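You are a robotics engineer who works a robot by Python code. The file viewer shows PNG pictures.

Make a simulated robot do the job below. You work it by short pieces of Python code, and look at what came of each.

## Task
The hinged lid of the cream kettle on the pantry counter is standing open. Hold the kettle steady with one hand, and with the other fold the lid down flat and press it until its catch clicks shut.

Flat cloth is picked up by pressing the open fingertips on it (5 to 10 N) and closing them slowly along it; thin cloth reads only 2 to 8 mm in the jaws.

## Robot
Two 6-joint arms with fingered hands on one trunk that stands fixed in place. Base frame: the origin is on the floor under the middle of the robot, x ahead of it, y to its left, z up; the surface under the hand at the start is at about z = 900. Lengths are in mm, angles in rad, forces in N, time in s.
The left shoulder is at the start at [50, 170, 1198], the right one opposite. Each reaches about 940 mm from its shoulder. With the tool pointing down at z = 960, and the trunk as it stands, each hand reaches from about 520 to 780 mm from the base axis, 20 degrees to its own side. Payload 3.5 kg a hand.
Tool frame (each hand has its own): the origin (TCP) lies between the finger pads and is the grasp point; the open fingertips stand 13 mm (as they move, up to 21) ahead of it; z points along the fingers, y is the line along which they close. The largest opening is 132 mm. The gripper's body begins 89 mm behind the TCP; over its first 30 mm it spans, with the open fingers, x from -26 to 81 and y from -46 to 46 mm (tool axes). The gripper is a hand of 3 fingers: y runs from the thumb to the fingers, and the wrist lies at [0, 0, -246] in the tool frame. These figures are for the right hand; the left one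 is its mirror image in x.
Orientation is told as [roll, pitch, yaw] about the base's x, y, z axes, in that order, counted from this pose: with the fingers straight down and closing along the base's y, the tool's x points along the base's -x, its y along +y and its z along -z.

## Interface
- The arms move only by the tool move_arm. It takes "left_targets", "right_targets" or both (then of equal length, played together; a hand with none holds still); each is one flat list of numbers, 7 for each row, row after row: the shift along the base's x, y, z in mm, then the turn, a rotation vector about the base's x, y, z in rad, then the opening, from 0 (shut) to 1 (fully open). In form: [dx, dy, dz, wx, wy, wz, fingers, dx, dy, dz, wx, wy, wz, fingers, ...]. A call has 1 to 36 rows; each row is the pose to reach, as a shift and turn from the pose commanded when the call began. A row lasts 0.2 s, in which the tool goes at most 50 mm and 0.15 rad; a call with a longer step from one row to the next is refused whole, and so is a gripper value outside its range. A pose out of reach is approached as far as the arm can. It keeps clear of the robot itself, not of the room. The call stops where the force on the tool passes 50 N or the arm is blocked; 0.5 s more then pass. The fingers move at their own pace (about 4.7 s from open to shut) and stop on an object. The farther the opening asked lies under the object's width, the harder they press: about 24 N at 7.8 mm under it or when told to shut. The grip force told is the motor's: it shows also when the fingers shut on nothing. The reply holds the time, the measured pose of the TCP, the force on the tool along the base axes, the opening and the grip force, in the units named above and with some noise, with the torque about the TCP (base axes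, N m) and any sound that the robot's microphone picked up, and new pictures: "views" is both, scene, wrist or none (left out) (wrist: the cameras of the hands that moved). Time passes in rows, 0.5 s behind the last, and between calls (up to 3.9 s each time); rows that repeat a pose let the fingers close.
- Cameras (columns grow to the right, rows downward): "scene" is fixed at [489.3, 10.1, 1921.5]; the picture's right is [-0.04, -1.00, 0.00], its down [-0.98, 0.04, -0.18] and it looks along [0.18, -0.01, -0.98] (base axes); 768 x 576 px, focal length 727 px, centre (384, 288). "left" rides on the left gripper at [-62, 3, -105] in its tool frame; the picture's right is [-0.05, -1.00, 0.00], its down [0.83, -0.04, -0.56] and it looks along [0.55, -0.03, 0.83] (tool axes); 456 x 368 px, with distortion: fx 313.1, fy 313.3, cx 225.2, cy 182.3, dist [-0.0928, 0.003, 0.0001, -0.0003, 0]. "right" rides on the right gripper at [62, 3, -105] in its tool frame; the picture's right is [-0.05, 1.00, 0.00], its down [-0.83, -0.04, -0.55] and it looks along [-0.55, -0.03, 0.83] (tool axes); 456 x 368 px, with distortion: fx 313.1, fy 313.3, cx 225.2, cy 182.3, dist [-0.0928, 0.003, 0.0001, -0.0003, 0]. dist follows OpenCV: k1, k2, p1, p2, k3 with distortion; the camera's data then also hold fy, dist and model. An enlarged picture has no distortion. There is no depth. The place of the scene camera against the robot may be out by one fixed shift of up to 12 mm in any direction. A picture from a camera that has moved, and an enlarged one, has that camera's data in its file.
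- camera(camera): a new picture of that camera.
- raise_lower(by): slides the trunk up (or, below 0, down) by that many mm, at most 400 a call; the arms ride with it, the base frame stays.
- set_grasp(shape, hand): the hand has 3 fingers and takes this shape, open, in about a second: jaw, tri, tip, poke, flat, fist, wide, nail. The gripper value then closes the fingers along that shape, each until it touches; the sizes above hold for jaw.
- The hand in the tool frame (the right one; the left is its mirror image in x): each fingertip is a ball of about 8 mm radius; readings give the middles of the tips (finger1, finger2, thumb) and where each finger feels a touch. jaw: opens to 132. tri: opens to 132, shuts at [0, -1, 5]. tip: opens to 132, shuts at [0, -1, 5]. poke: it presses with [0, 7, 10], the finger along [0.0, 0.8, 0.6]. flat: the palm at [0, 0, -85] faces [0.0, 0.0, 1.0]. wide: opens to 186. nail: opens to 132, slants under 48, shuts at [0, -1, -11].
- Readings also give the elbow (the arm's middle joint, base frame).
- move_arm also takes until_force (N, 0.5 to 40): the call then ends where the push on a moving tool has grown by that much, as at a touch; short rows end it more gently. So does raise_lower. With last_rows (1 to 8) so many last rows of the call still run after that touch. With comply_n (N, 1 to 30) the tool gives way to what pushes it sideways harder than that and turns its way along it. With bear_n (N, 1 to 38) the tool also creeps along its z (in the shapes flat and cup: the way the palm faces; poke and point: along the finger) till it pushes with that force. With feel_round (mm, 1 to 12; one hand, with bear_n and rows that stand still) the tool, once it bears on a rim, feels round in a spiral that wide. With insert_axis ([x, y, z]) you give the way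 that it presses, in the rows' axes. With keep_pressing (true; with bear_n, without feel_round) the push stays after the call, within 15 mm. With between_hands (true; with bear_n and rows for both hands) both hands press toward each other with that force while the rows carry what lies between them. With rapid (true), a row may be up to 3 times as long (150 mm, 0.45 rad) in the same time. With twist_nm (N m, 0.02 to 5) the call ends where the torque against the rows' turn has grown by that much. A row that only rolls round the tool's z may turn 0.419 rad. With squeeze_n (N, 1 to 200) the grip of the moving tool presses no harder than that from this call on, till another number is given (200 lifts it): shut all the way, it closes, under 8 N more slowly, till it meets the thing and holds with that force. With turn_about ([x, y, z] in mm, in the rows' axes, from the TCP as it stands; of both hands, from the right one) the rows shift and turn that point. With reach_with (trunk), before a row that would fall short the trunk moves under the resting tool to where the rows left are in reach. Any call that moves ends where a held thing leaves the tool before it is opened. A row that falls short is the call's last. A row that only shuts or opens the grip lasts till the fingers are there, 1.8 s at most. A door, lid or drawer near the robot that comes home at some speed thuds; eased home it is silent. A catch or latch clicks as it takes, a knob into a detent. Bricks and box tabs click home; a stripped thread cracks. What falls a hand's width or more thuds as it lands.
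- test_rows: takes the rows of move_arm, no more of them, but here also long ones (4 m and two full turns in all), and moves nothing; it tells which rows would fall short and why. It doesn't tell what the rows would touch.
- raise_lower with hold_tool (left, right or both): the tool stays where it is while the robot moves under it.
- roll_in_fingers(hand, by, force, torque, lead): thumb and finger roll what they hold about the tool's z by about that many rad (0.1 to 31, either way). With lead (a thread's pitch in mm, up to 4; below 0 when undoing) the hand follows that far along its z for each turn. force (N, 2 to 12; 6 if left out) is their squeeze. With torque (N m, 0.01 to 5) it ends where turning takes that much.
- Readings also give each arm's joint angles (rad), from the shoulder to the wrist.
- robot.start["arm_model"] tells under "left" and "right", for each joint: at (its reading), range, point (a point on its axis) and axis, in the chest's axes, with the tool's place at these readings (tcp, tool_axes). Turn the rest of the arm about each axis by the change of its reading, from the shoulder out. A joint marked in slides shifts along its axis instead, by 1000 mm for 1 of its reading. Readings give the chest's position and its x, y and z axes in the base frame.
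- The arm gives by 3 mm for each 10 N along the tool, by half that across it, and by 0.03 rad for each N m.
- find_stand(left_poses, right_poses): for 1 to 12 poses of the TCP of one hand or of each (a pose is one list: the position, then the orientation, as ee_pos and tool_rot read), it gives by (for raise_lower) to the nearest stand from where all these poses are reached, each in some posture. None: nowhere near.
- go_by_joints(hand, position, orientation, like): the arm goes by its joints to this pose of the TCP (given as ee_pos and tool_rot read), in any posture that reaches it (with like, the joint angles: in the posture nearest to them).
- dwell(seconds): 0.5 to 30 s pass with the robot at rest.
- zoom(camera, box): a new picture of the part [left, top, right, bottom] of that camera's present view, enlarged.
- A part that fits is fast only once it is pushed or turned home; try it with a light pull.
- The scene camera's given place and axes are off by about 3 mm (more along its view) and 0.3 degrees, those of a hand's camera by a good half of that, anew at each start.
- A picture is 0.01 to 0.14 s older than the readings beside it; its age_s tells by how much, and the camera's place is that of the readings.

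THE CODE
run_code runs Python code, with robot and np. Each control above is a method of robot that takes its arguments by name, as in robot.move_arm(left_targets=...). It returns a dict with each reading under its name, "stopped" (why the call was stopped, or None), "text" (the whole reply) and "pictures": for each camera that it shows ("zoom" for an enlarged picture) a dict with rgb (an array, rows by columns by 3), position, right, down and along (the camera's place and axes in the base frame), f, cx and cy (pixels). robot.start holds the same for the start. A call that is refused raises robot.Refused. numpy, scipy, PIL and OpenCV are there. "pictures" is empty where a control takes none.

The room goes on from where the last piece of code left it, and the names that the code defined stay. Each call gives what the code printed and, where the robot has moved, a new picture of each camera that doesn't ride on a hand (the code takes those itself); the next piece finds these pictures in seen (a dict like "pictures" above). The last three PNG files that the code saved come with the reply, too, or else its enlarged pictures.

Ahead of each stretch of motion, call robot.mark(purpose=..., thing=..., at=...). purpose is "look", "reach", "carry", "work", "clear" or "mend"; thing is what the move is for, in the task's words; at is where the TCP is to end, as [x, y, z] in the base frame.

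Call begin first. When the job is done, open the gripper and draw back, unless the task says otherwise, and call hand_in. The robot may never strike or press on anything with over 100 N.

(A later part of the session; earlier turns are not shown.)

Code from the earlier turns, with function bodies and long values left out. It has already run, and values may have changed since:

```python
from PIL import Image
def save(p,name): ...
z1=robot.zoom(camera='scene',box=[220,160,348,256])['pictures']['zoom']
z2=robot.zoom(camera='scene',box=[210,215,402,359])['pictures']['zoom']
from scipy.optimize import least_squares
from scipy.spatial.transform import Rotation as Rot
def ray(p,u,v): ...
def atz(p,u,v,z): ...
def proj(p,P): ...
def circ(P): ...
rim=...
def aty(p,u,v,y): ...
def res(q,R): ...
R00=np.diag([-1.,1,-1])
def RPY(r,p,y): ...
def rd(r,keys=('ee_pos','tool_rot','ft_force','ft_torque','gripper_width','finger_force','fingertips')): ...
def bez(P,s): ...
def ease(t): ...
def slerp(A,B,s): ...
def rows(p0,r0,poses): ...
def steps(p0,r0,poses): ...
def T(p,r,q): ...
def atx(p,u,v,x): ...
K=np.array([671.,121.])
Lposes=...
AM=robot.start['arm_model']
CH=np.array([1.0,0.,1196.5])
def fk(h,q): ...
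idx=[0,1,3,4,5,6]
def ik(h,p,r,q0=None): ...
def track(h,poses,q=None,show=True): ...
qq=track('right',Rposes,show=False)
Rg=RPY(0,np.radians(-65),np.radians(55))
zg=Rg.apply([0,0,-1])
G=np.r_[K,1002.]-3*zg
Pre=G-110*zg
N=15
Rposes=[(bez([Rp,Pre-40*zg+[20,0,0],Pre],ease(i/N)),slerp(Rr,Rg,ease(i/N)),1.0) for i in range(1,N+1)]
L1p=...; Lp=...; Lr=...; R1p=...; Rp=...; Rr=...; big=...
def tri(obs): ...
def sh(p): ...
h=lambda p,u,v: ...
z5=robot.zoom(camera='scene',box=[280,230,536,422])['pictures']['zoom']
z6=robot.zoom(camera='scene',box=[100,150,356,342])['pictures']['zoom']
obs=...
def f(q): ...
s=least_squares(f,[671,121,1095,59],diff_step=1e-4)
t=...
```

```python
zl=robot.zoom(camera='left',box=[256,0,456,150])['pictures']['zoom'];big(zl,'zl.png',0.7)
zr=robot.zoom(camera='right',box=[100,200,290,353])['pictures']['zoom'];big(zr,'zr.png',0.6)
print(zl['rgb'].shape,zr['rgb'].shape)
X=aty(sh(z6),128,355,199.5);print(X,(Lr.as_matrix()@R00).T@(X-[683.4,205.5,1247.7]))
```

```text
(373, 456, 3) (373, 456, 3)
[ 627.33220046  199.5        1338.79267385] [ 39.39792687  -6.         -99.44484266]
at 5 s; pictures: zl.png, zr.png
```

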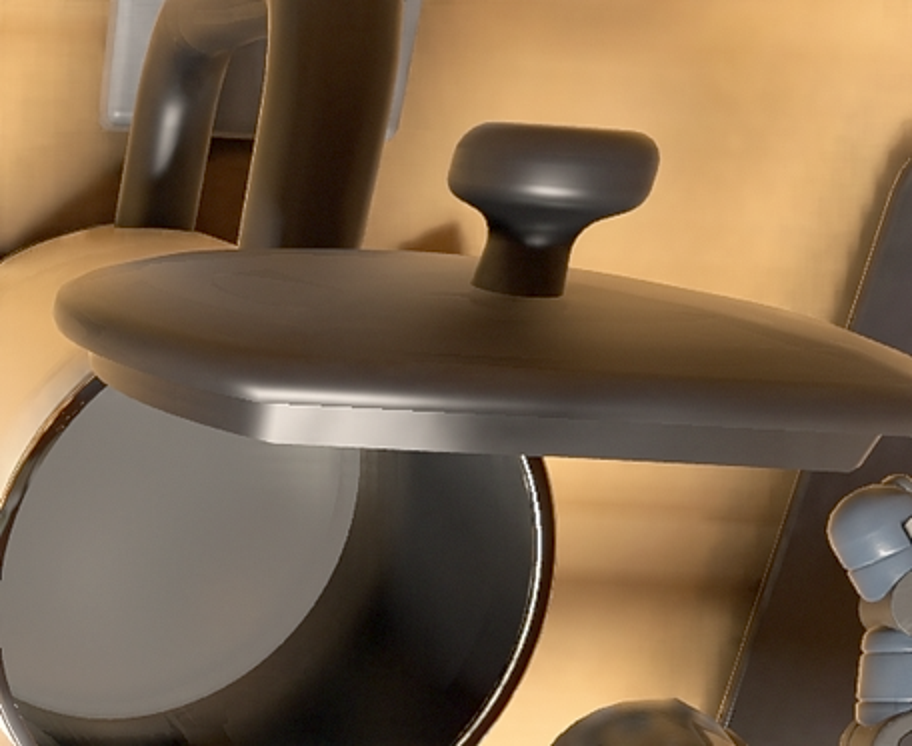

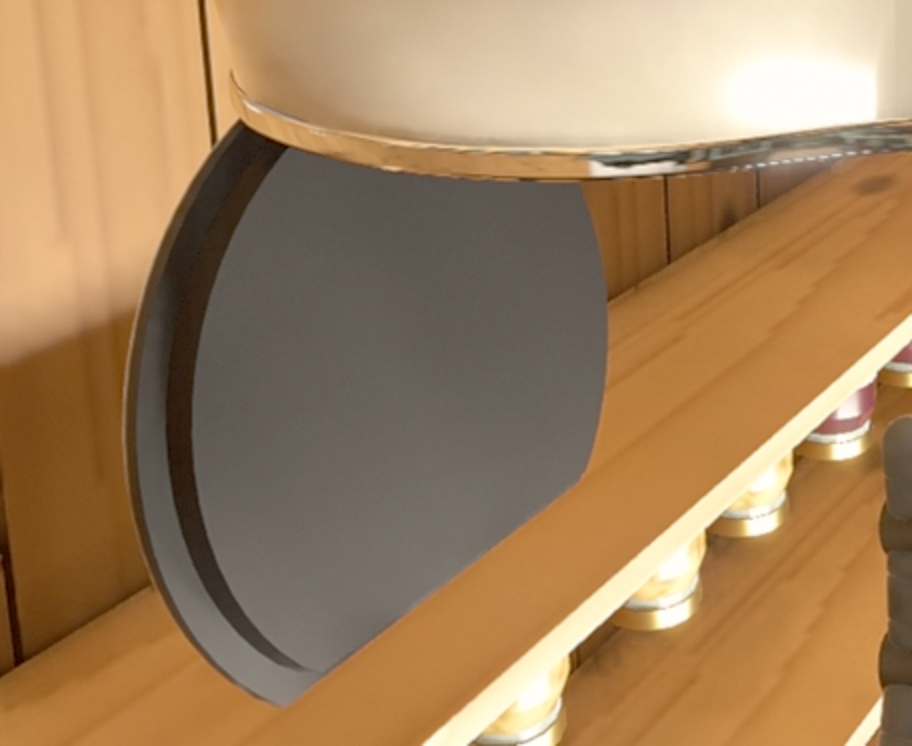

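```python
print('skirt L',tri([h(zl,270,442),h(zr,584,477)]))
print('skirt R',tri([h(zl,853,471),h(zr,324,674),(sh(z1),490,314)]))
print('skirt R top',tri([h(zl,880,437),(sh(z1),490,282)]))
print('knob head centre',tri([h(zl,554,172),(sh(z1),292,176)]))
print('knob stem',tri([h(zl,520,275),(sh(z1),295,245)]))
for n,(u,v) in dict(head=(554,172),top=(560,130),stem=(518,285)).items():
    print(n,[aty(*h(zl,u,v),y).round(1) for y in (119,120,121)])
o,d1=ray(*h(zl,449,175));o,d2=ray(*h(zl,659,165));print('knob dia',np.arccos(d1@d2)*np.linalg.norm(o-[744,120,1176]))
sk=[h(zr,u,v) for u,v in [(290,152),(250,205),(215,280),(196,360),(192,440),(203,520),(232,595),(275,650),(583,190),(600,250),(608,320),(604,400)]]+[(sh(z1),u,v) for u,v in [(600,343),(570,362),(500,376),(420,384),(330,389),(230,389),(560,324)]]+[h(zl,u,v) for u,v in [(92,372),(130,400),(200,425)]]
def f(q):
    C=q[:3];a=q[3];R=q[4]
    th=np.linspace(0,2*np.pi,4000);e1=np.array([-np.cos(a),0,np.sin(a)]);n=np.array([np.sin(a),0,np.cos(a)])
    P=C+R*np.outer(np.cos(th),e1)+R*np.outer(np.sin(th),[0,1,0]);out=[]
    for p,u,v in sk:
        o,d=ray(p,u,v);D=P-o;dist=np.linalg.norm(D-np.outer(D@d,d),axis=1).min()
        X=o+d*((C-o)@n)/(d@n);out.append(dist*np.sign(np.linalg.norm(X-C)-R))
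    return out
s=least_squares(f,[715,120,1158,1.43,53],x_scale=[1,1,1,.02,1],diff_step=1e-4);print(s.x.round(2),np.degrees(s.x[3]),np.round(s.fun,1))
```

```text
skirt L (array([ 710.2,  155.8, 1196.4]), [2.4, 2.4])
skirt R (array([ 710.4,   83. , 1196.2]), [1.7, 1.2, 1.0])
skirt R top (array([ 714.4,   83.5, 1200.2]), [1.5, 1.5])
knob head centre (array([ 742.6,  120.4, 1177.6]), [1.0, 1.0])
knob stem (array([ 730.6,  120.5, 1175.2]), [1.1, 1.1])
head [array([ 742. ,  119. , 1173.7]), array([ 741.8,  120. , 1175.8]), array([ 741.6,  121. , 1177.9])]
top [array([ 746.9,  119. , 1172.7]), array([ 746.7,  120. , 1174.8]), array([ 746.4,  121. , 1176.9])]
stem [array([ 728.5,  119. , 1171. ]), array([ 728.4,  120. , 1173.1]), array([ 728.3,  121. , 1175.2])]
knob dia 24.364367423904444
[ 715.49  118.28 1159.02    1.4    53.31] 80.49945803992446 [-0.5 -0.1  0.2  0.3  0.3  0.2  0.1 -0.2 -0.7 -1.4 -1.9 -2.2 -0.9 -0.8
 -0.1  0.2  0.3  0.1  1.   3.   2.3  1.6]
at 5 s; pictures: none, as the robot has not moved
```

```python
robot.mark(purpose='reach',thing='hinged lid of the kettle',at=[770,120,1185])
r=robot.set_grasp(shape='poke',hand='left');print(r['text'])
p=robot.camera(camera='left')['pictures']['left'];big(p,'l.png')
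p=robot.camera(camera='right')['pictures']['right'];big(p,'r.png')
z6=robot.zoom(camera='scene',box=[60,130,316,322])['pictures']['zoom']; save(z6,'z6.png')
```

```text
clock: 7.0
left_ee_pos: [683.5, 205.5, 1247.8]
left_tool_rot: [-0.003, -0.178, -0.001]
left_ft_force: [-0.7, -0.4, 0.5]
left_ft_torque: [0.02, 0.03, 0.01]
left_gripper_width: 0.0
left_finger_force: 0.0
left_shape: poke
left_fingertips: [[-11.6, 15.1, -19.8], [12.1, 15.2, -19.1], [0.6, 26.1, -15.4]]
left_joint angles: [0.059, 2.03, 0.0, 0.239, 0.012, -1.855, 1.515]
left_elbow: [552.3, 202.2, 1447.9]
right_ee_pos: [611.8, 39.3, 1052.9]
right_tool_rot: [0.002, -1.133, 0.959]
right_ft_force: [0.3, -0.7, -0.6]
right_ft_torque: [0.03, 0.0, 0.0]
right_gripper_width: 185.8
right_finger_force: 0.0
right_shape: wide
right_fingertips: [[12.0, 102.0, -13.3], [-11.7, 101.5, -12.6], [0.0, -101.3, -15.8]]
right_joint angles: [-0.056, 1.478, 0.0, 0.017, 1.091, -0.934, -2.918]
right_elbow: [387.7, -153.5, 1165.5]
trunk travel left (down, up): [-683.0, 27.0]
chest position: [1.4, 0.4, 1197.1]
chest axes: [[1.0, 0.0, -0.0002], [0.0, 1.0, -0.0001], [0.0002, 0.0001, 1.0]]
at 7 s; pictures: scene, l.png, r.png, z6.png
```

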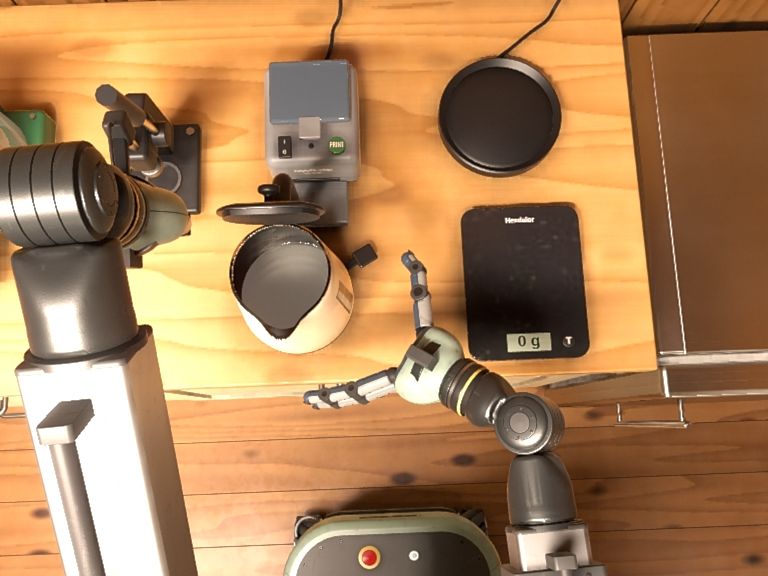

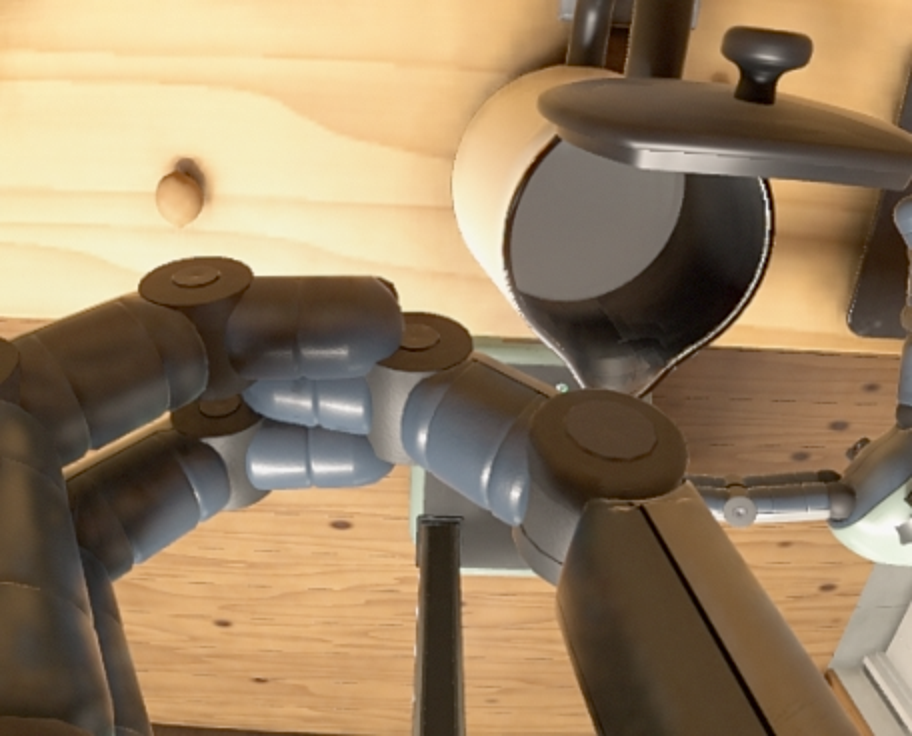

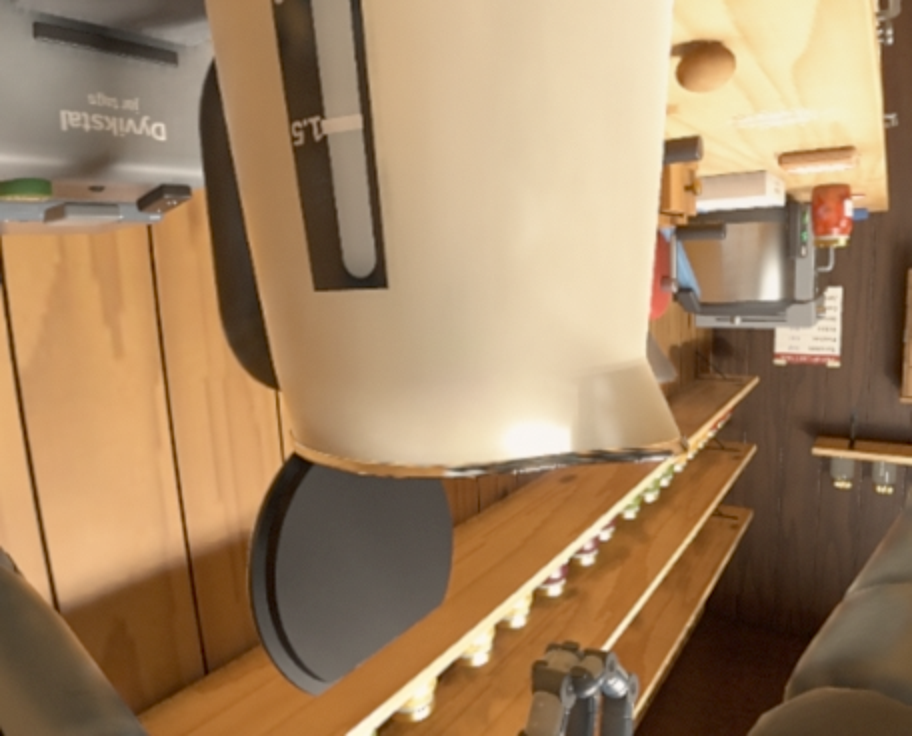

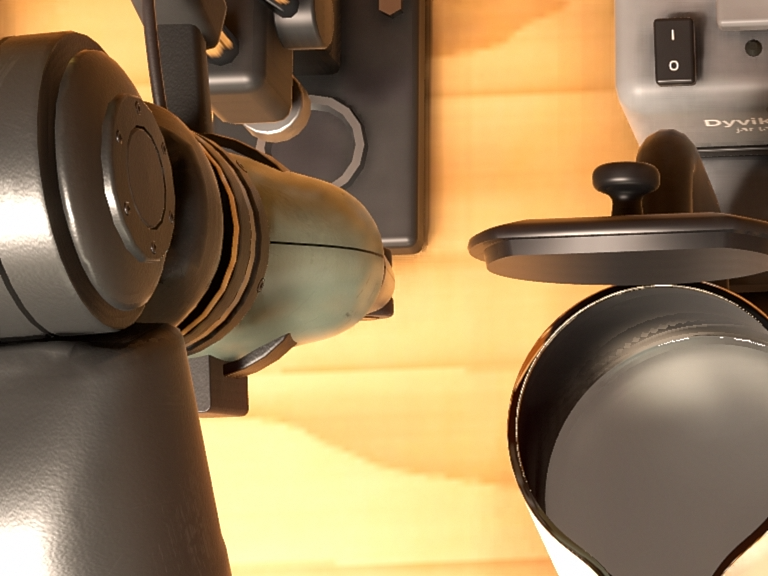

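```python
c=robot.camera(camera='left');print(c['text']);big(c['pictures']['left'],'l.png')
print(robot.test_rows(left_targets=[0,0,0,0,0,0,0])['text'])
print(T([683.5,205.5,1247.8],Lr,[[0.6,26.1,-15.4],[0,0.6,5.2]]))
```

```text
taken
every row is in reach
left fingertips at the last pose, as now bent (base frame): [[691.0, 220.0, 1268.0], [667.0, 220.0, 1263.0], [680.0, 231.0, 1262.0]]
[[ 680.23493341  231.6        1262.86185049]
 [ 684.40297052  206.1        1242.67899968]]
at 7 s; pictures: scene, l.png
```

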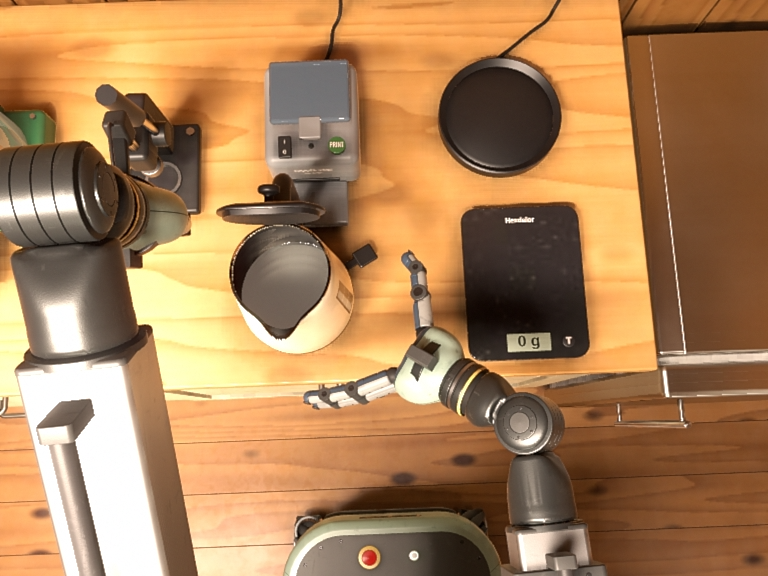

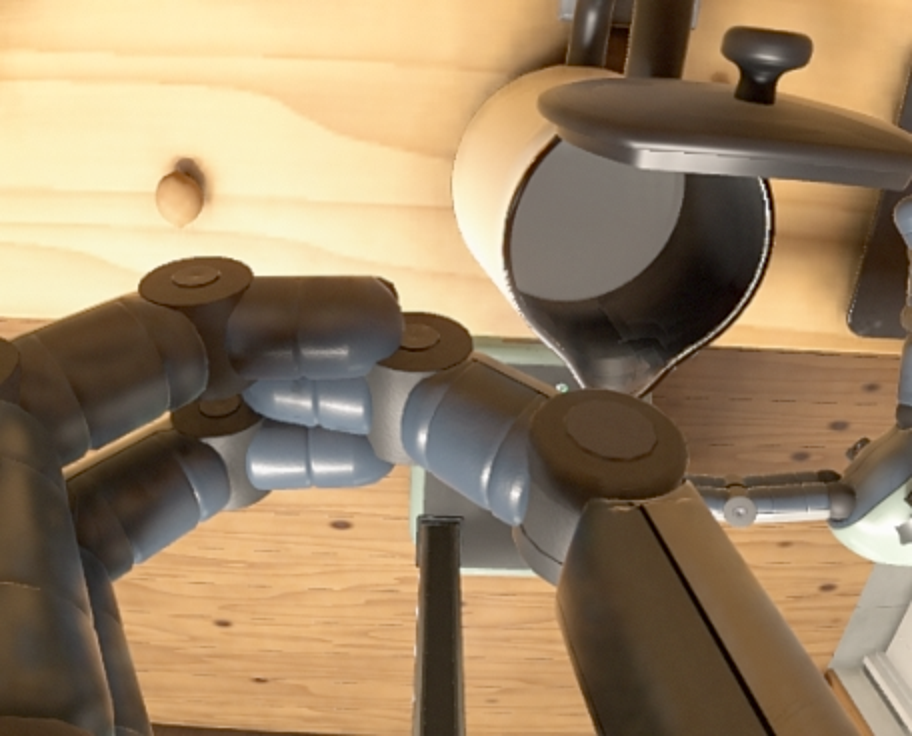

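```python
K=np.array([671.,120.])
Lp=np.array([683.5,205.5,1247.7]);Rp=np.array([611.5,39.3,1053.])
G=np.r_[K,1002.]-2*zg
N=12
L2=np.array([787.,95,1169]);Lr2=RPY(0,np.radians(-25),0)
Rposes=[(Rp+(G-Rp)*ease(i/N),Rg,1.0) for i in range(1,N+1)]
Lposes=[(bez([Lp,[755,160,1255],[792,100,1230],L2],ease(i/N)),slerp(Lr,Lr2,min(1,ease(i/N)*1.6)),1.0) for i in range(1,N+1)]
qL=track('left',Lposes,np.array([0.059,2.03,0,0.239,0.012,-1.855,1.515]))
t=robot.test_rows(left_targets=rows(Lp,Lr,Lposes),right_targets=rows(Rp,Rr,Rposes))['text'];print(t)
if 'fall short' not in t:
    robot.mark(purpose='reach',thing='cream kettle and its lid',at=[float(x) for x in G])
    r=robot.move_arm(left_targets=rows(Lp,Lr,Lposes),right_targets=rows(Rp,Rr,Rposes),views='wrist')
    print(r['text'])
    Lr=Lr2;Lp=np.array(r['left_ee_pos']);Rp=np.array(r['right_ee_pos'])
    L2p=r['pictures']['left'];R2p=r['pictures']['right'];big(L2p,'l.png');big(R2p,'r.png')
    z7=robot.zoom(camera='scene',box=[170,170,426,362])['pictures']['zoom']; save(z7,'z7.png')
```

```text
[ 694.  198. 1249.] [ 0.05  2.03  0.24  0.01 -1.83  1.53]
[ 708.  189. 1249.] [ 0.03  2.02  0.25  0.01 -1.8   1.54]
[ 723.  177. 1248.] [ 0.01  2.01  0.25  0.   -1.75  1.56]
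[ 738.  163. 1246.] [-0.01  2.    0.26 -0.   -1.7   1.58]
[ 752.  149. 1241.] [-0.03  1.99  0.26 -0.01 -1.65  1.6 ]
[ 764.  135. 1234.] [-0.06  1.97  0.26 -0.02 -1.59  1.62]
[ 774.  123. 1225.] [-0.08  1.95  0.25 -0.03 -1.53  1.64]
[ 781.  112. 1214.] [-0.09  1.94  0.25 -0.04 -1.5   1.66]
[ 785.  104. 1202.] [-0.1   1.92  0.25 -0.04 -1.48  1.67]
[ 787.   99. 1189.] [-0.11  1.9   0.25 -0.05 -1.46  1.68]
[ 787.   96. 1178.] [-0.12  1.88  0.25 -0.05 -1.45  1.68]
[ 787.   95. 1169.] [-0.12  1.87  0.25 -0.05 -1.43  1.68]
every row is in reach
left fingertips at the last pose, as now bent (base frame): [[789.0, 109.0, 1190.0], [767.0, 109.0, 1180.0], [780.0, 120.0, 1182.0]]
right fingertips at the last pose, as now bent (base frame): [[578.0, 161.0, 995.0], [583.0, 170.0, 1017.0], [745.0, 47.0, 1008.0]]
clock: 10.1
left_ee_pos: [786.4, 92.8, 1168.0]
left_tool_rot: [-0.003, -0.437, 0.001]
left_ft_force: [0.2, -0.1, -0.6]
left_ft_torque: [0.01, -0.01, -0.02]
left_gripper_width: 0.0
left_finger_force: 0.0
left_shape: poke
left_fingertips: [[-12.3, 15.5, -21.1], [12.0, 15.8, -20.5], [-0.5, 25.1, -18.2]]
left_joint angles: [-0.12, 1.866, 0.0, 0.246, -0.049, -1.431, 1.688]
left_elbow: [586.1, 105.8, 1364.9]
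right_ee_pos: [669.9, 117.5, 999.8]
right_tool_rot: [0.002, -1.133, 0.959]
right_ft_force: [0.4, 0.1, 0.3]
right_ft_torque: [0.01, 0.01, 0.02]
right_gripper_width: 185.8
right_finger_force: 0.0
right_shape: wide
right_fingertips: [[12.0, 102.0, -13.3], [-11.7, 101.5, -12.6], [0.0, -101.3, -15.8]]
right_joint angles: [-0.206, 1.388, 0.0, 0.091, 1.124, -0.761, -2.937]
right_elbow: [445.8, -89.1, 1123.5]
left joints allow a turn about the tool's z of: [4.712, -1.222]
right joints allow a turn about the tool's z of: [5.934, 0.0]
trunk travel left (down, up): [-683.0, 27.0]
chest position: [1.6, 0.4, 1197.1]
chest axes: [[1.0, 0.0, -0.0003], [0.0, 1.0, -0.0001], [0.0003, 0.0001, 1.0]]
at 10 s; pictures: scene, l.png, r.png, z7.png
```

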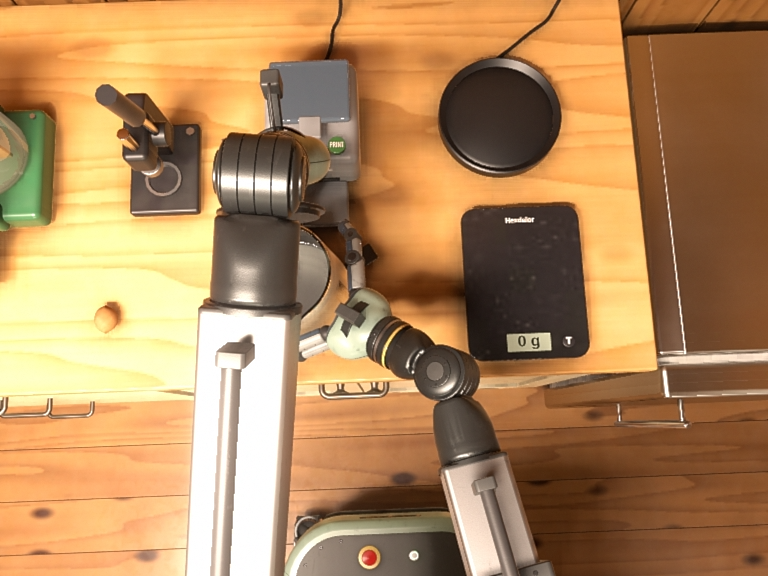

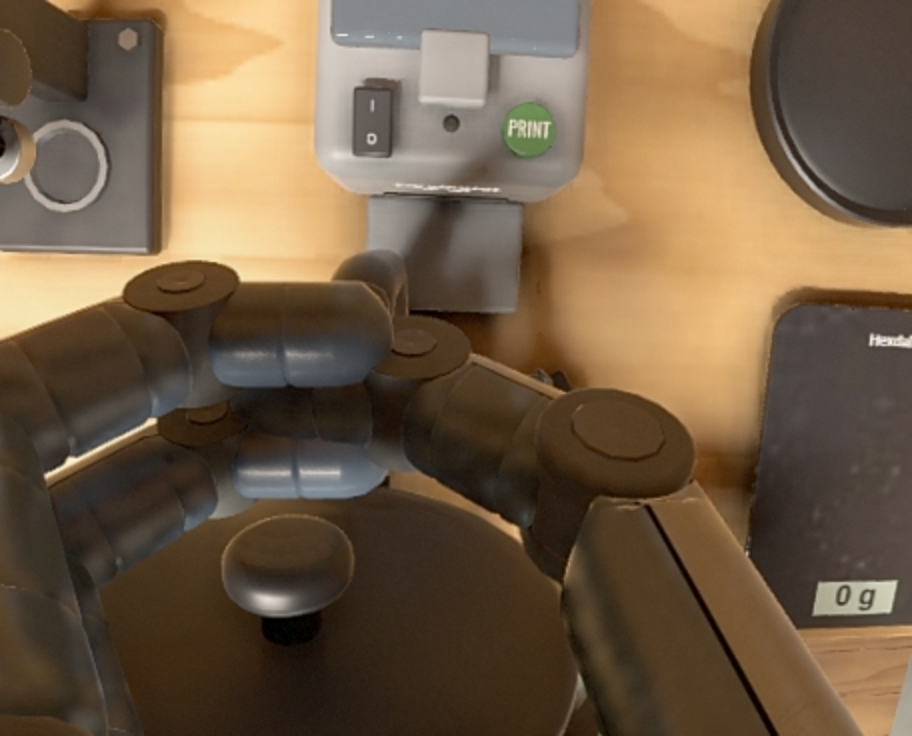

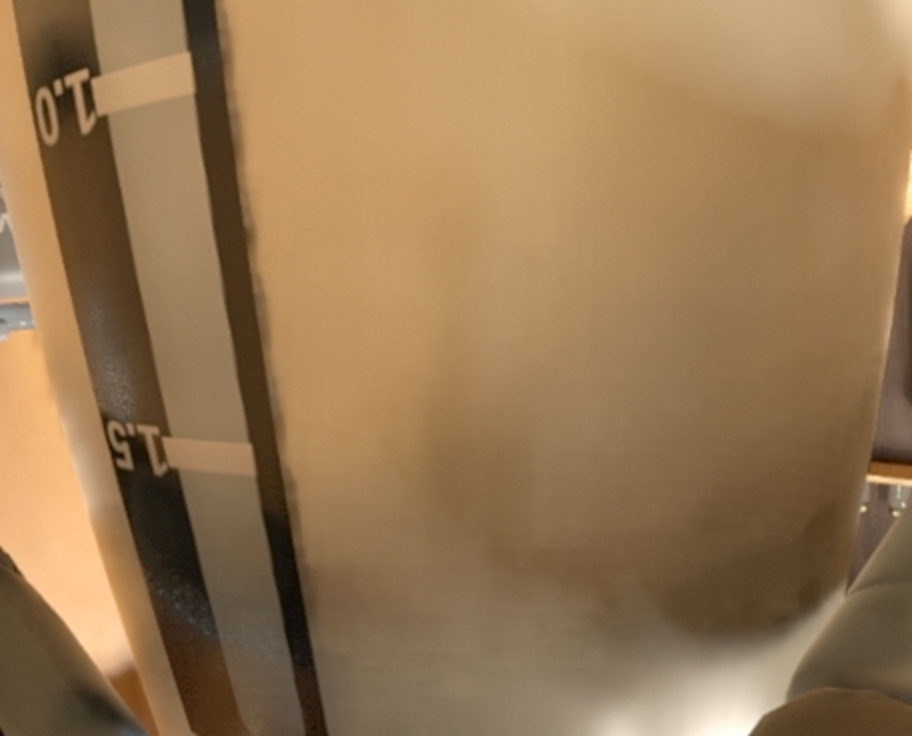

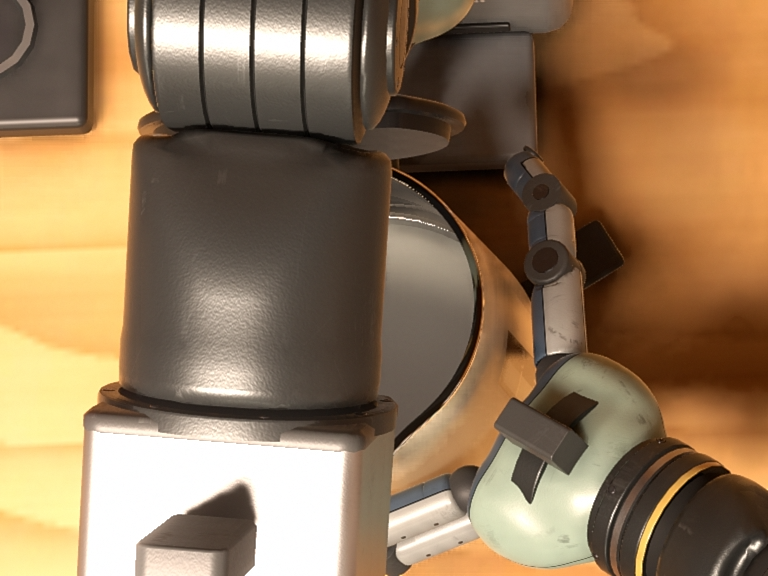

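```python
robot.mark(purpose='work',thing='cream kettle (hold it steady)',at=[float(x) for x in Rp])
r=robot.move_arm(right_targets=[0,0,0,0,0,0,0.0],squeeze_n=15,views='wrist')
print(r['text'])
big(r['pictures']['right'],'r.png')
z7=robot.zoom(camera='scene',box=[170,170,426,362])['pictures']['zoom']; save(z7,'z7.png')
L3p=robot.camera(camera='left')['pictures']['left'];big(L3p,'l.png')
print(tri([h(L2p,288,566),h(zl,554,172),(sh(z1),292,176)]))
```

```text
clock: 12.8
left_ee_pos: [786.0, 92.9, 1168.2]
left_tool_rot: [-0.003, -0.437, 0.001]
left_ft_force: [-0.3, 1.1, -0.4]
left_mean force: [0.0, 0.13, -0.03]
left_ft_torque: [-0.01, -0.02, -0.04]
left_gripper_width: 0.0
left_finger_force: 0.1
left_shape: poke
left_fingertips: [[-12.7, 16.8, -21.7], [11.6, 16.7, -21.1], [0.8, 26.8, -18.7]]
left_joint angles: [-0.12, 1.866, 0.0, 0.246, -0.049, -1.431, 1.688]
left_elbow: [586.1, 105.8, 1364.9]
right_ee_pos: [667.3, 115.8, 1000.1]
right_tool_rot: [0.009, -1.133, 0.958]
right_ft_force: [-2.7, 0.3, 0.8]
right_mean force: [-0.89, -0.16, 0.3]
right_ft_torque: [0.02, 0.1, 0.13]
right_gripper_width: 130.0
right_finger_force: 14.8
right_shape: wide
right_fingertips: [[12.3, 77.0, 3.8], [-11.4, 75.5, 4.3], [-0.2, -74.1, 3.3]]
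right_touch: [[11.9, 69.8, -2.4], [-11.2, 66.5, -12.6], [0.3, -63.1, -17.8]]
right_joint angles: [-0.204, 1.389, 0.0, 0.091, 1.124, -0.766, -2.937]
right_elbow: [447.1, -87.3, 1123.8]
right joints allow a turn about the tool's z of: [5.934, 0.0]
trunk travel left (down, up): [-683.0, 27.0]
chest position: [1.2, 0.3, 1197.1]
chest axes: [[1.0, 0.0, 0.0], [0.0, 1.0, 0.0], [0.0, 0.0, 1.0]]
(array([ 741.6,  120.6, 1180.2]), [1.0, 1.4, 1.4])
at 13 s; pictures: scene, r.png, z7.png, l.png
```

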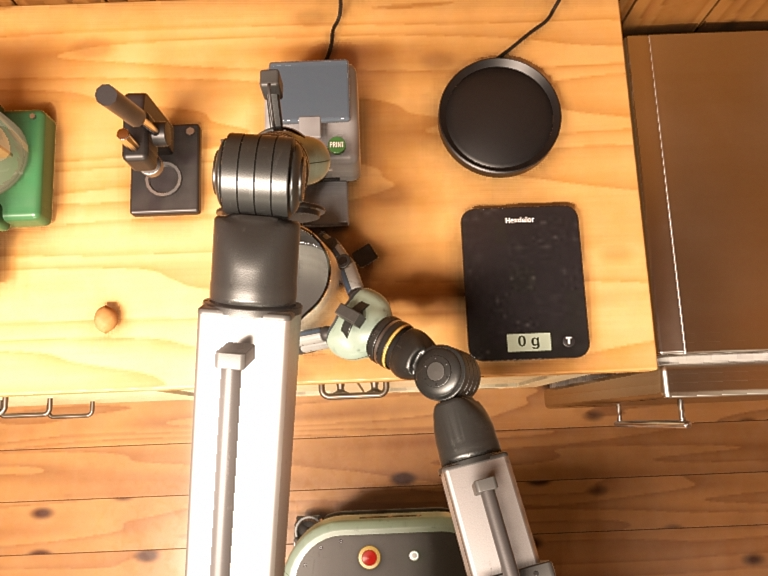

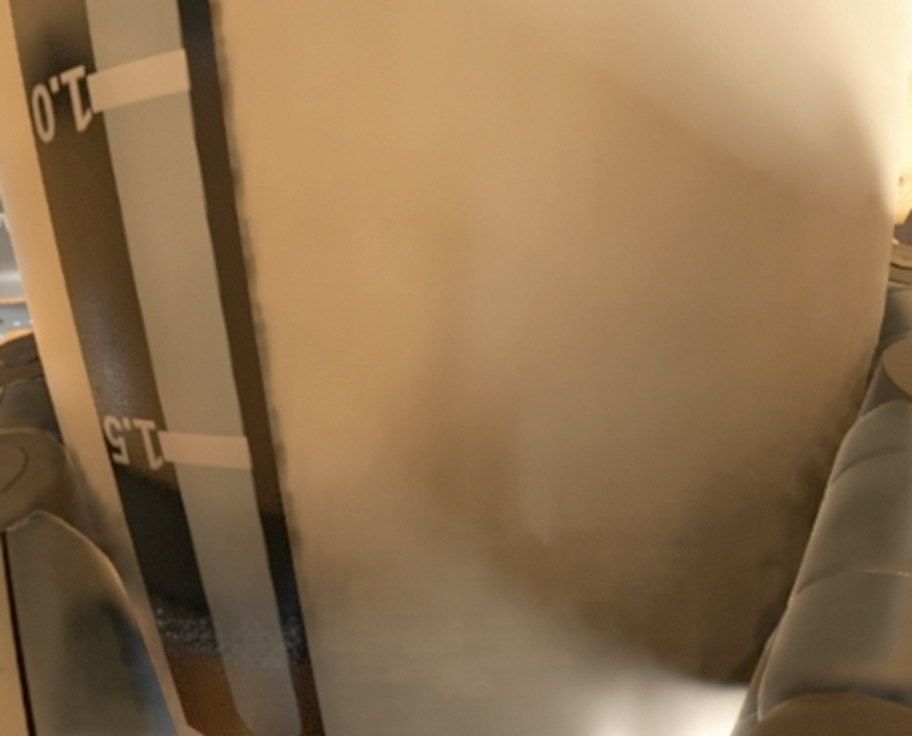

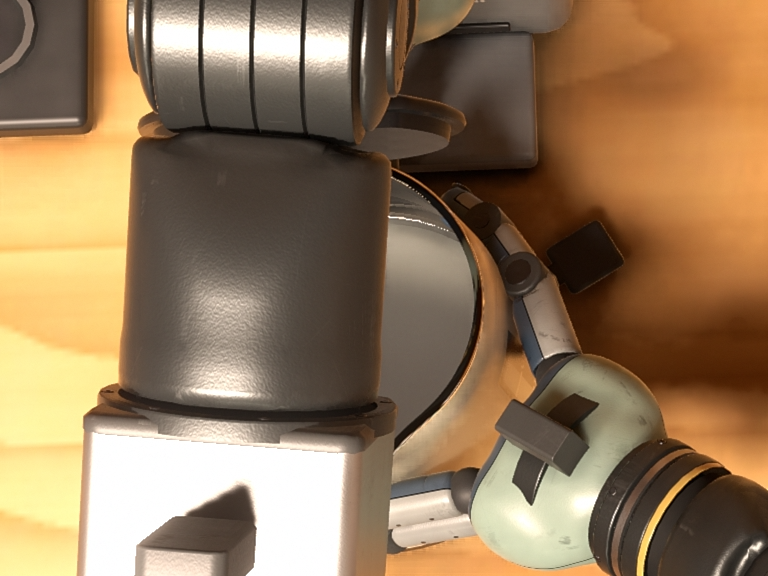

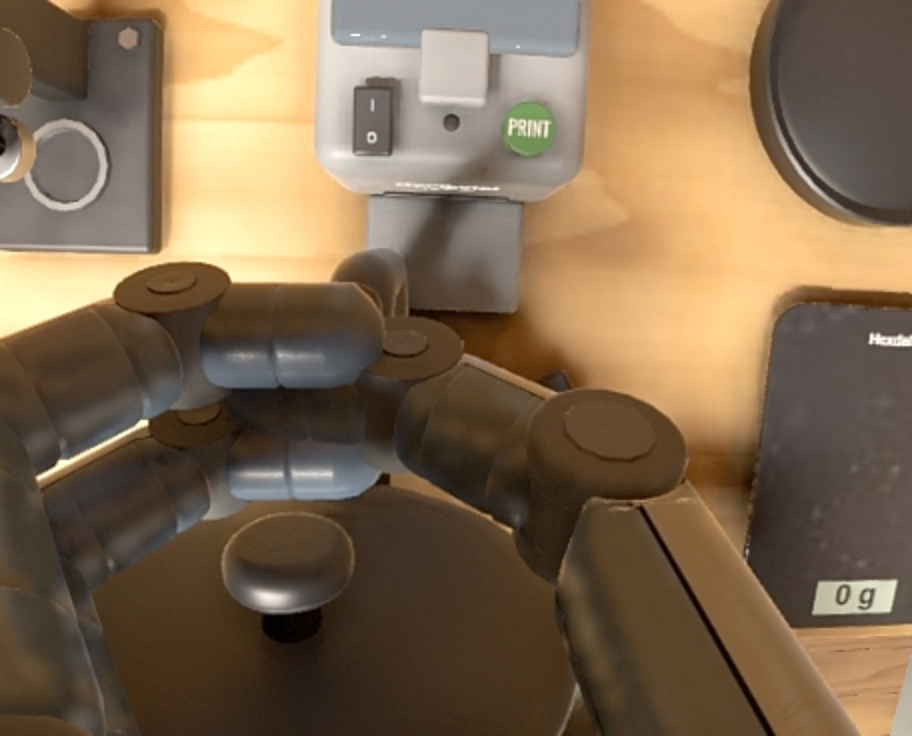

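```python
Lp=np.array([786.2,92.8,1168.1])
H=np.array([732.5,120.4,1098.4]);cpt=np.array([12,22,-21.])
def lidpose(adeg,extra=0):
    a=np.radians(adeg);u=np.clip((81-adeg)/70,0,1)
    s_=78+3*u;t_=34.3+extra
    r=RPY(0,np.radians(-(25-13*u)),0)
    c=H+s_*np.array([-np.cos(a),0,np.sin(a)])+t_*np.array([np.sin(a),0,np.cos(a)])
    return (c-r.as_matrix()@R00@cpt,r,1.0)
Lposes=[lidpose(81,7),lidpose(81,1.5)]+[lidpose(a) for a in (78,73,67,60,53,46,39,32,26,20,15,11)]
print(steps(Lp,Lr,Lposes));print(np.round([p[0] for p in Lposes],1))
t=robot.test_rows(left_targets=rows(Lp,Lr,Lposes))['text'];print(t)
if 'fall short' not in t:
    robot.mark(purpose='work',thing='hinged lid of the kettle (fold it down)',at=[float(x) for x in Lposes[-1][0]])
    r=robot.move_arm(left_targets=rows(Lp,Lr,Lposes),until_force=15,views='wrist')
    print(r['text'])
    L4p=r['pictures']['left'];big(L4p,'l.png')
    z7=robot.zoom(camera='scene',box=[170,170,426,362])['pictures']['zoom']; save(z7,'z7.png')
```

```text
(np.float64(11.270966304696952), 0.02268928027592633)
[[ 780.8   98.4 1167.9]
 [ 775.4   98.4 1167.1]
 [ 769.4   98.4 1167.8]
 [ 761.8   98.4 1168.9]
 [ 752.5   98.4 1169.3]
 [ 741.5   98.4 1168.6]
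 [ 730.6   98.4 1166.6]
 [ 720.    98.4 1163.3]
 [ 709.7   98.4 1158.8]
 [ 700.    98.4 1153. ]
 [ 692.3   98.4 1147.2]
 [ 685.1   98.4 1140.6]
 [ 679.6   98.4 1134.6]
 [ 675.6   98.4 1129.5]]
every row is in reach
left fingertips at the last pose, as now bent (base frame): [[683.0, 117.0, 1153.0], [659.0, 117.0, 1148.0], [671.0, 127.0, 1148.0]]
clock: 18.6
left_ee_pos: [672.7, 100.2, 1129.5]
left_tool_rot: [0.0, -0.212, 0.0]
left_ft_force: [-0.8, 0.4, -0.5]
left_ft_torque: [0.01, -0.02, -0.01]
left_gripper_width: 0.0
left_finger_force: 0.2
left_shape: poke
left_fingertips: [[-12.0, 18.2, -21.7], [12.3, 18.3, -22.0], [0.2, 28.3, -19.0]]
left_joint angles: [-0.122, 1.862, 0.0, 0.182, -0.024, -1.653, 1.688]
left_elbow: [525.1, 110.6, 1342.2]
right_ee_pos: [667.1, 116.0, 1000.1]
right_tool_rot: [0.011, -1.133, 0.958]
right_ft_force: [-3.7, -0.1, -0.9]
right_ft_torque: [0.04, 0.08, 0.1]
right_gripper_width: 130.0
right_finger_force: 15.1
right_shape: wide
right_fingertips: [[11.9, 76.0, 3.9], [-11.5, 73.1, 4.1], [0.3, -74.7, 3.0]]
right_touch: [[11.5, 70.2, -2.1], [-10.9, 67.5, -12.2], [-0.5, -63.1, -17.8]]
right_joint angles: [-0.206, 1.389, 0.0, 0.091, 1.124, -0.768, -2.936]
right_elbow: [447.1, -87.3, 1123.8]
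left joints allow a turn about the tool's z of: [4.538, -1.222]
trunk travel left (down, up): [-683.0, 27.0]
chest position: [0.1, 0.2, 1197.5]
chest axes: [[1.0, 0.0, 0.0001], [0.0, 1.0, -0.0001], [-0.0001, 0.0001, 1.0]]
heard: click
at 19 s; pictures: scene, l.png, z7.png
```

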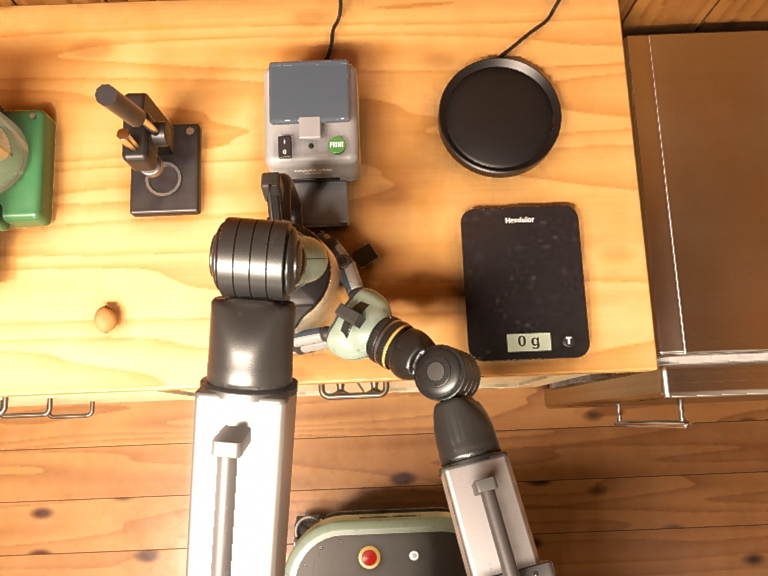

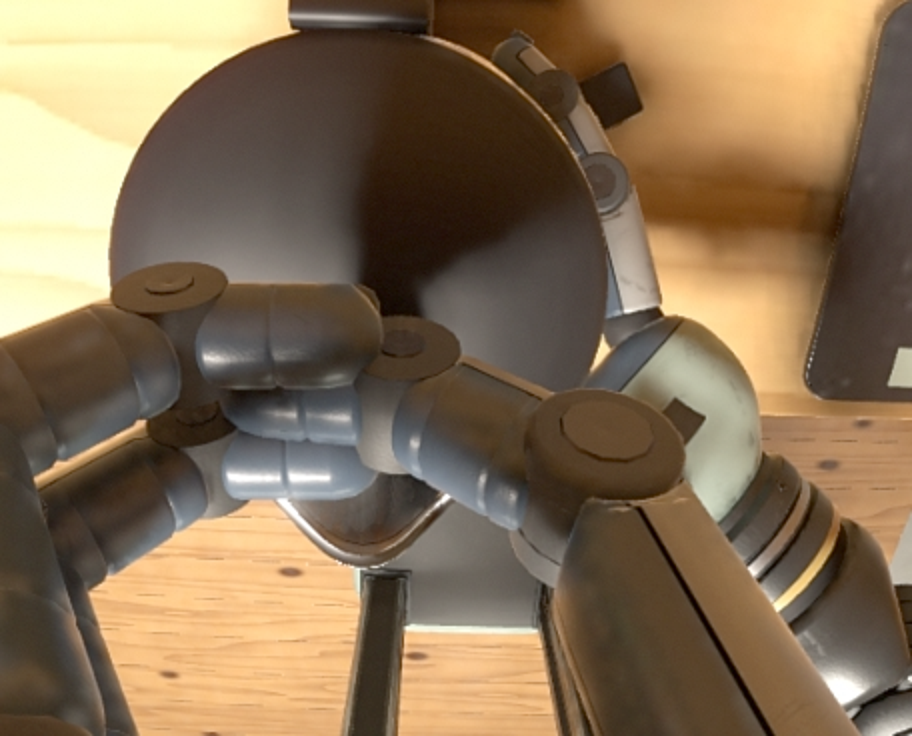

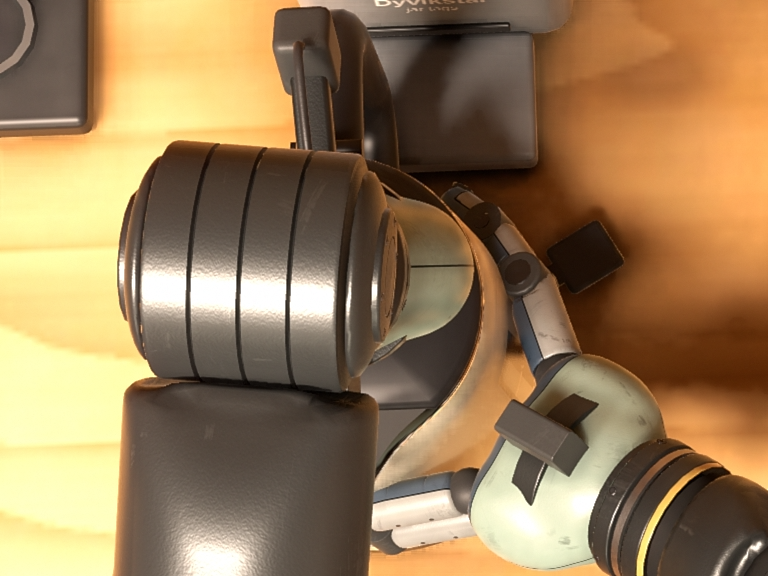

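```python
print('chord corner',[atz(sh(z7),432,408,zz).round(1) for zz in (1098,1105,1112)])
Lp=np.array(r['left_ee_pos']);Lr=Lposes[-1][1]
path=[(671,99,1125.5),(669.5,98,1121.5)]+[(668.5,97.5,z_) for z_ in np.arange(1119,1101,-1.5)]
Pposes=[(np.array(p),Lr,1.0) for p in path]
robot.mark(purpose='work',thing='hinged lid of the kettle (press its catch shut)',at=[668.5,97.5,1110])
r=robot.move_arm(left_targets=rows(Lp,Lr,Pposes),until_force=16,views='wrist')
print(r['text'])
L5p=r['pictures']['left'];big(L5p,'l.png')
z8=robot.zoom(camera='scene',box=[170,170,426,362])['pictures']['zoom']; save(z8,'z8.png')
```

```text
chord corner [array([ 628.5,   82.1, 1098. ]), array([ 627.4,   81.4, 1105. ]), array([ 626.3,   80.8, 1112. ])]
clock: 21.5
left_ee_pos: [670.1, 96.6, 1115.5]
left_tool_rot: [0.01, -0.213, -0.002]
left_ft_force: [-1.4, 0.8, 4.1]
left_ft_torque: [0.1, 0.07, 0.02]
left_gripper_width: 0.0
left_finger_force: 0.0
left_shape: poke
left_fingertips: [[-12.0, 18.2, -21.7], [12.3, 18.3, -22.0], [-0.6, 28.1, -20.1]]
left_joint angles: [-0.133, 1.841, 0.0, 0.176, -0.038, -1.632, 1.696]
left_elbow: [524.4, 108.2, 1330.2]
right_ee_pos: [666.8, 116.1, 1000.1]
right_tool_rot: [0.015, -1.133, 0.957]
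right_ft_force: [-4.2, -0.5, 0.7]
right_ft_torque: [0.05, 0.07, 0.08]
right_gripper_width: 130.6
right_finger_force: 14.0
right_shape: wide
right_fingertips: [[11.9, 76.0, 3.9], [-11.5, 73.1, 4.1], [0.0, -76.1, 2.3]]
right_touch: [[12.0, 68.7, -1.9], [-11.1, 67.3, -11.7], [0.0, -64.4, -18.0]]
right_joint angles: [-0.204, 1.389, 0.0, 0.093, 1.126, -0.77, -2.937]
right_elbow: [445.2, -89.3, 1123.6]
left joints allow a turn about the tool's z of: [4.712, -1.222]
trunk travel left (down, up): [-684.0, 26.0]
chest position: [-0.4, 0.3, 1197.3]
chest axes: [[1.0, 0.0001, 0.0005], [-0.0001, 1.0, -0.0002], [-0.0005, 0.0002, 1.0]]
stopped in row 12 (left hand): the force on the tool changed by as much as was asked; the commanded pose now lies on the row's line, as far along as the tool got
at 22 s; pictures: scene, l.png, z8.png
```

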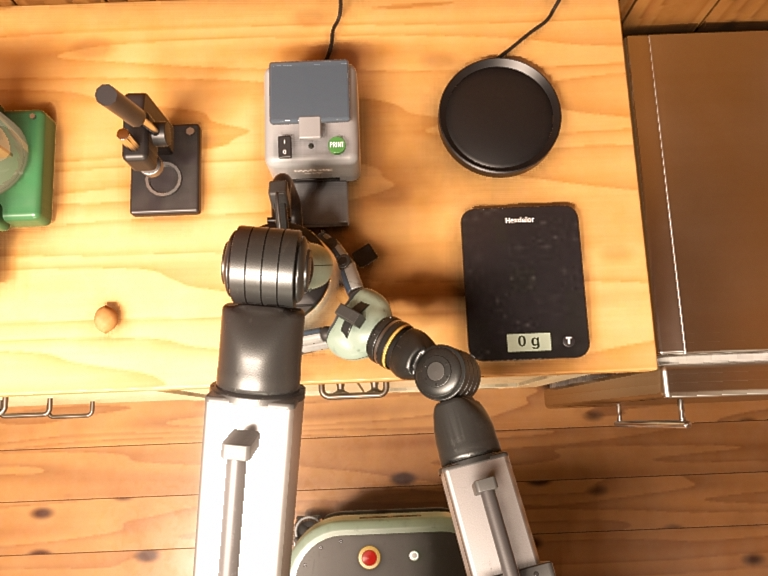

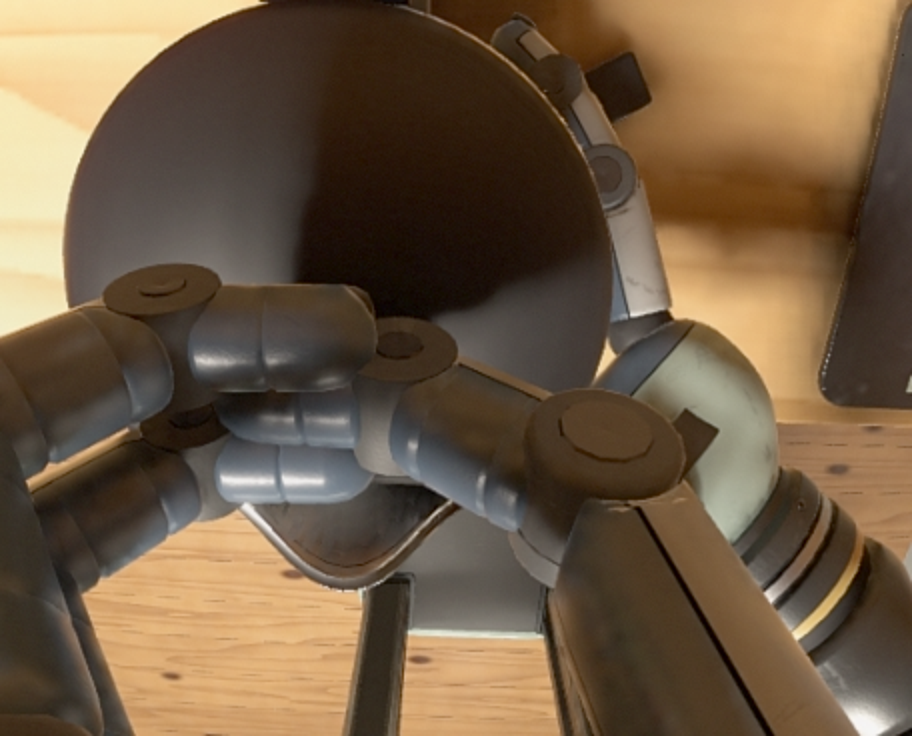

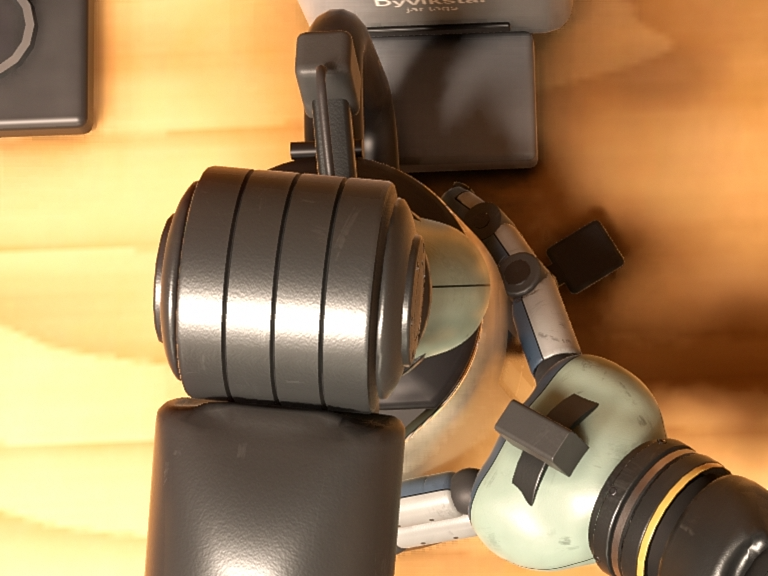

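```python
za=robot.zoom(camera='left',box=[20,0,330,250])['pictures']['zoom'];big(za,'za.png',0.6)
zb=robot.zoom(camera='left',box=[110,215,240,320])['pictures']['zoom'];big(zb,'zb.png',0.6)
zc=robot.zoom(camera='scene',box=[250,240,378,336])['pictures']['zoom'];big(zc,'zc.png',0.7,1)
from scipy.ndimage import map_coordinates
def edge(p,c,angs,r0,r1):
    g=np.asarray(p['rgb']).astype(float)[...,0];out=[]
    for a in np.radians(angs):
        rr=np.arange(r0,r1,0.25);u=c[0]+rr*np.cos(a);v=c[1]-rr*np.sin(a)
        pr=map_coordinates(g,[v,u],order=1,mode='nearest');i=np.argmax(pr[6:]-pr[:-6])+3;out.append((u[i],v[i]))
    return out
E4=edge(L4p,(180,135),list(range(108,182,6))+list(range(18,60,6))+[-18,-22],105,135)
E5=edge(L5p,(170,130),list(range(112,190,6))+list(range(18,55,6))+[-20,-23],115,148)
def f(q,fixR=None):
    C=q[:3];a=q[3];n=np.array([np.sin(a),0,np.cos(a)]);out=[]
    for p,E in ((L4p,E4),(L5p,E5)):
        for u,v in E:
            o,d=ray(p,u,v);X=o+d*((C-o)@n)/(d@n);out.append(np.linalg.norm(X-C)-fixR)
    return out
for R in (58.5,59.5,60.5):
    s=least_squares(f,[671,120,1100,0],args=(R,),loss='soft_l1',f_scale=0.3);print(R,s.x[:3].round(1),np.degrees(s.x[3]).round(2),np.std(s.fun).round(2))
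```

```text
58.5 [ 669.6  120.9 1104.3] -3.08 0.58
59.5 [ 668.8  121.2 1102. ] -4.07 0.61
60.5 [ 668.   121.5 1099.6] -5.07 0.64
at 22 s; pictures: za.png, zb.png, zc.png
```

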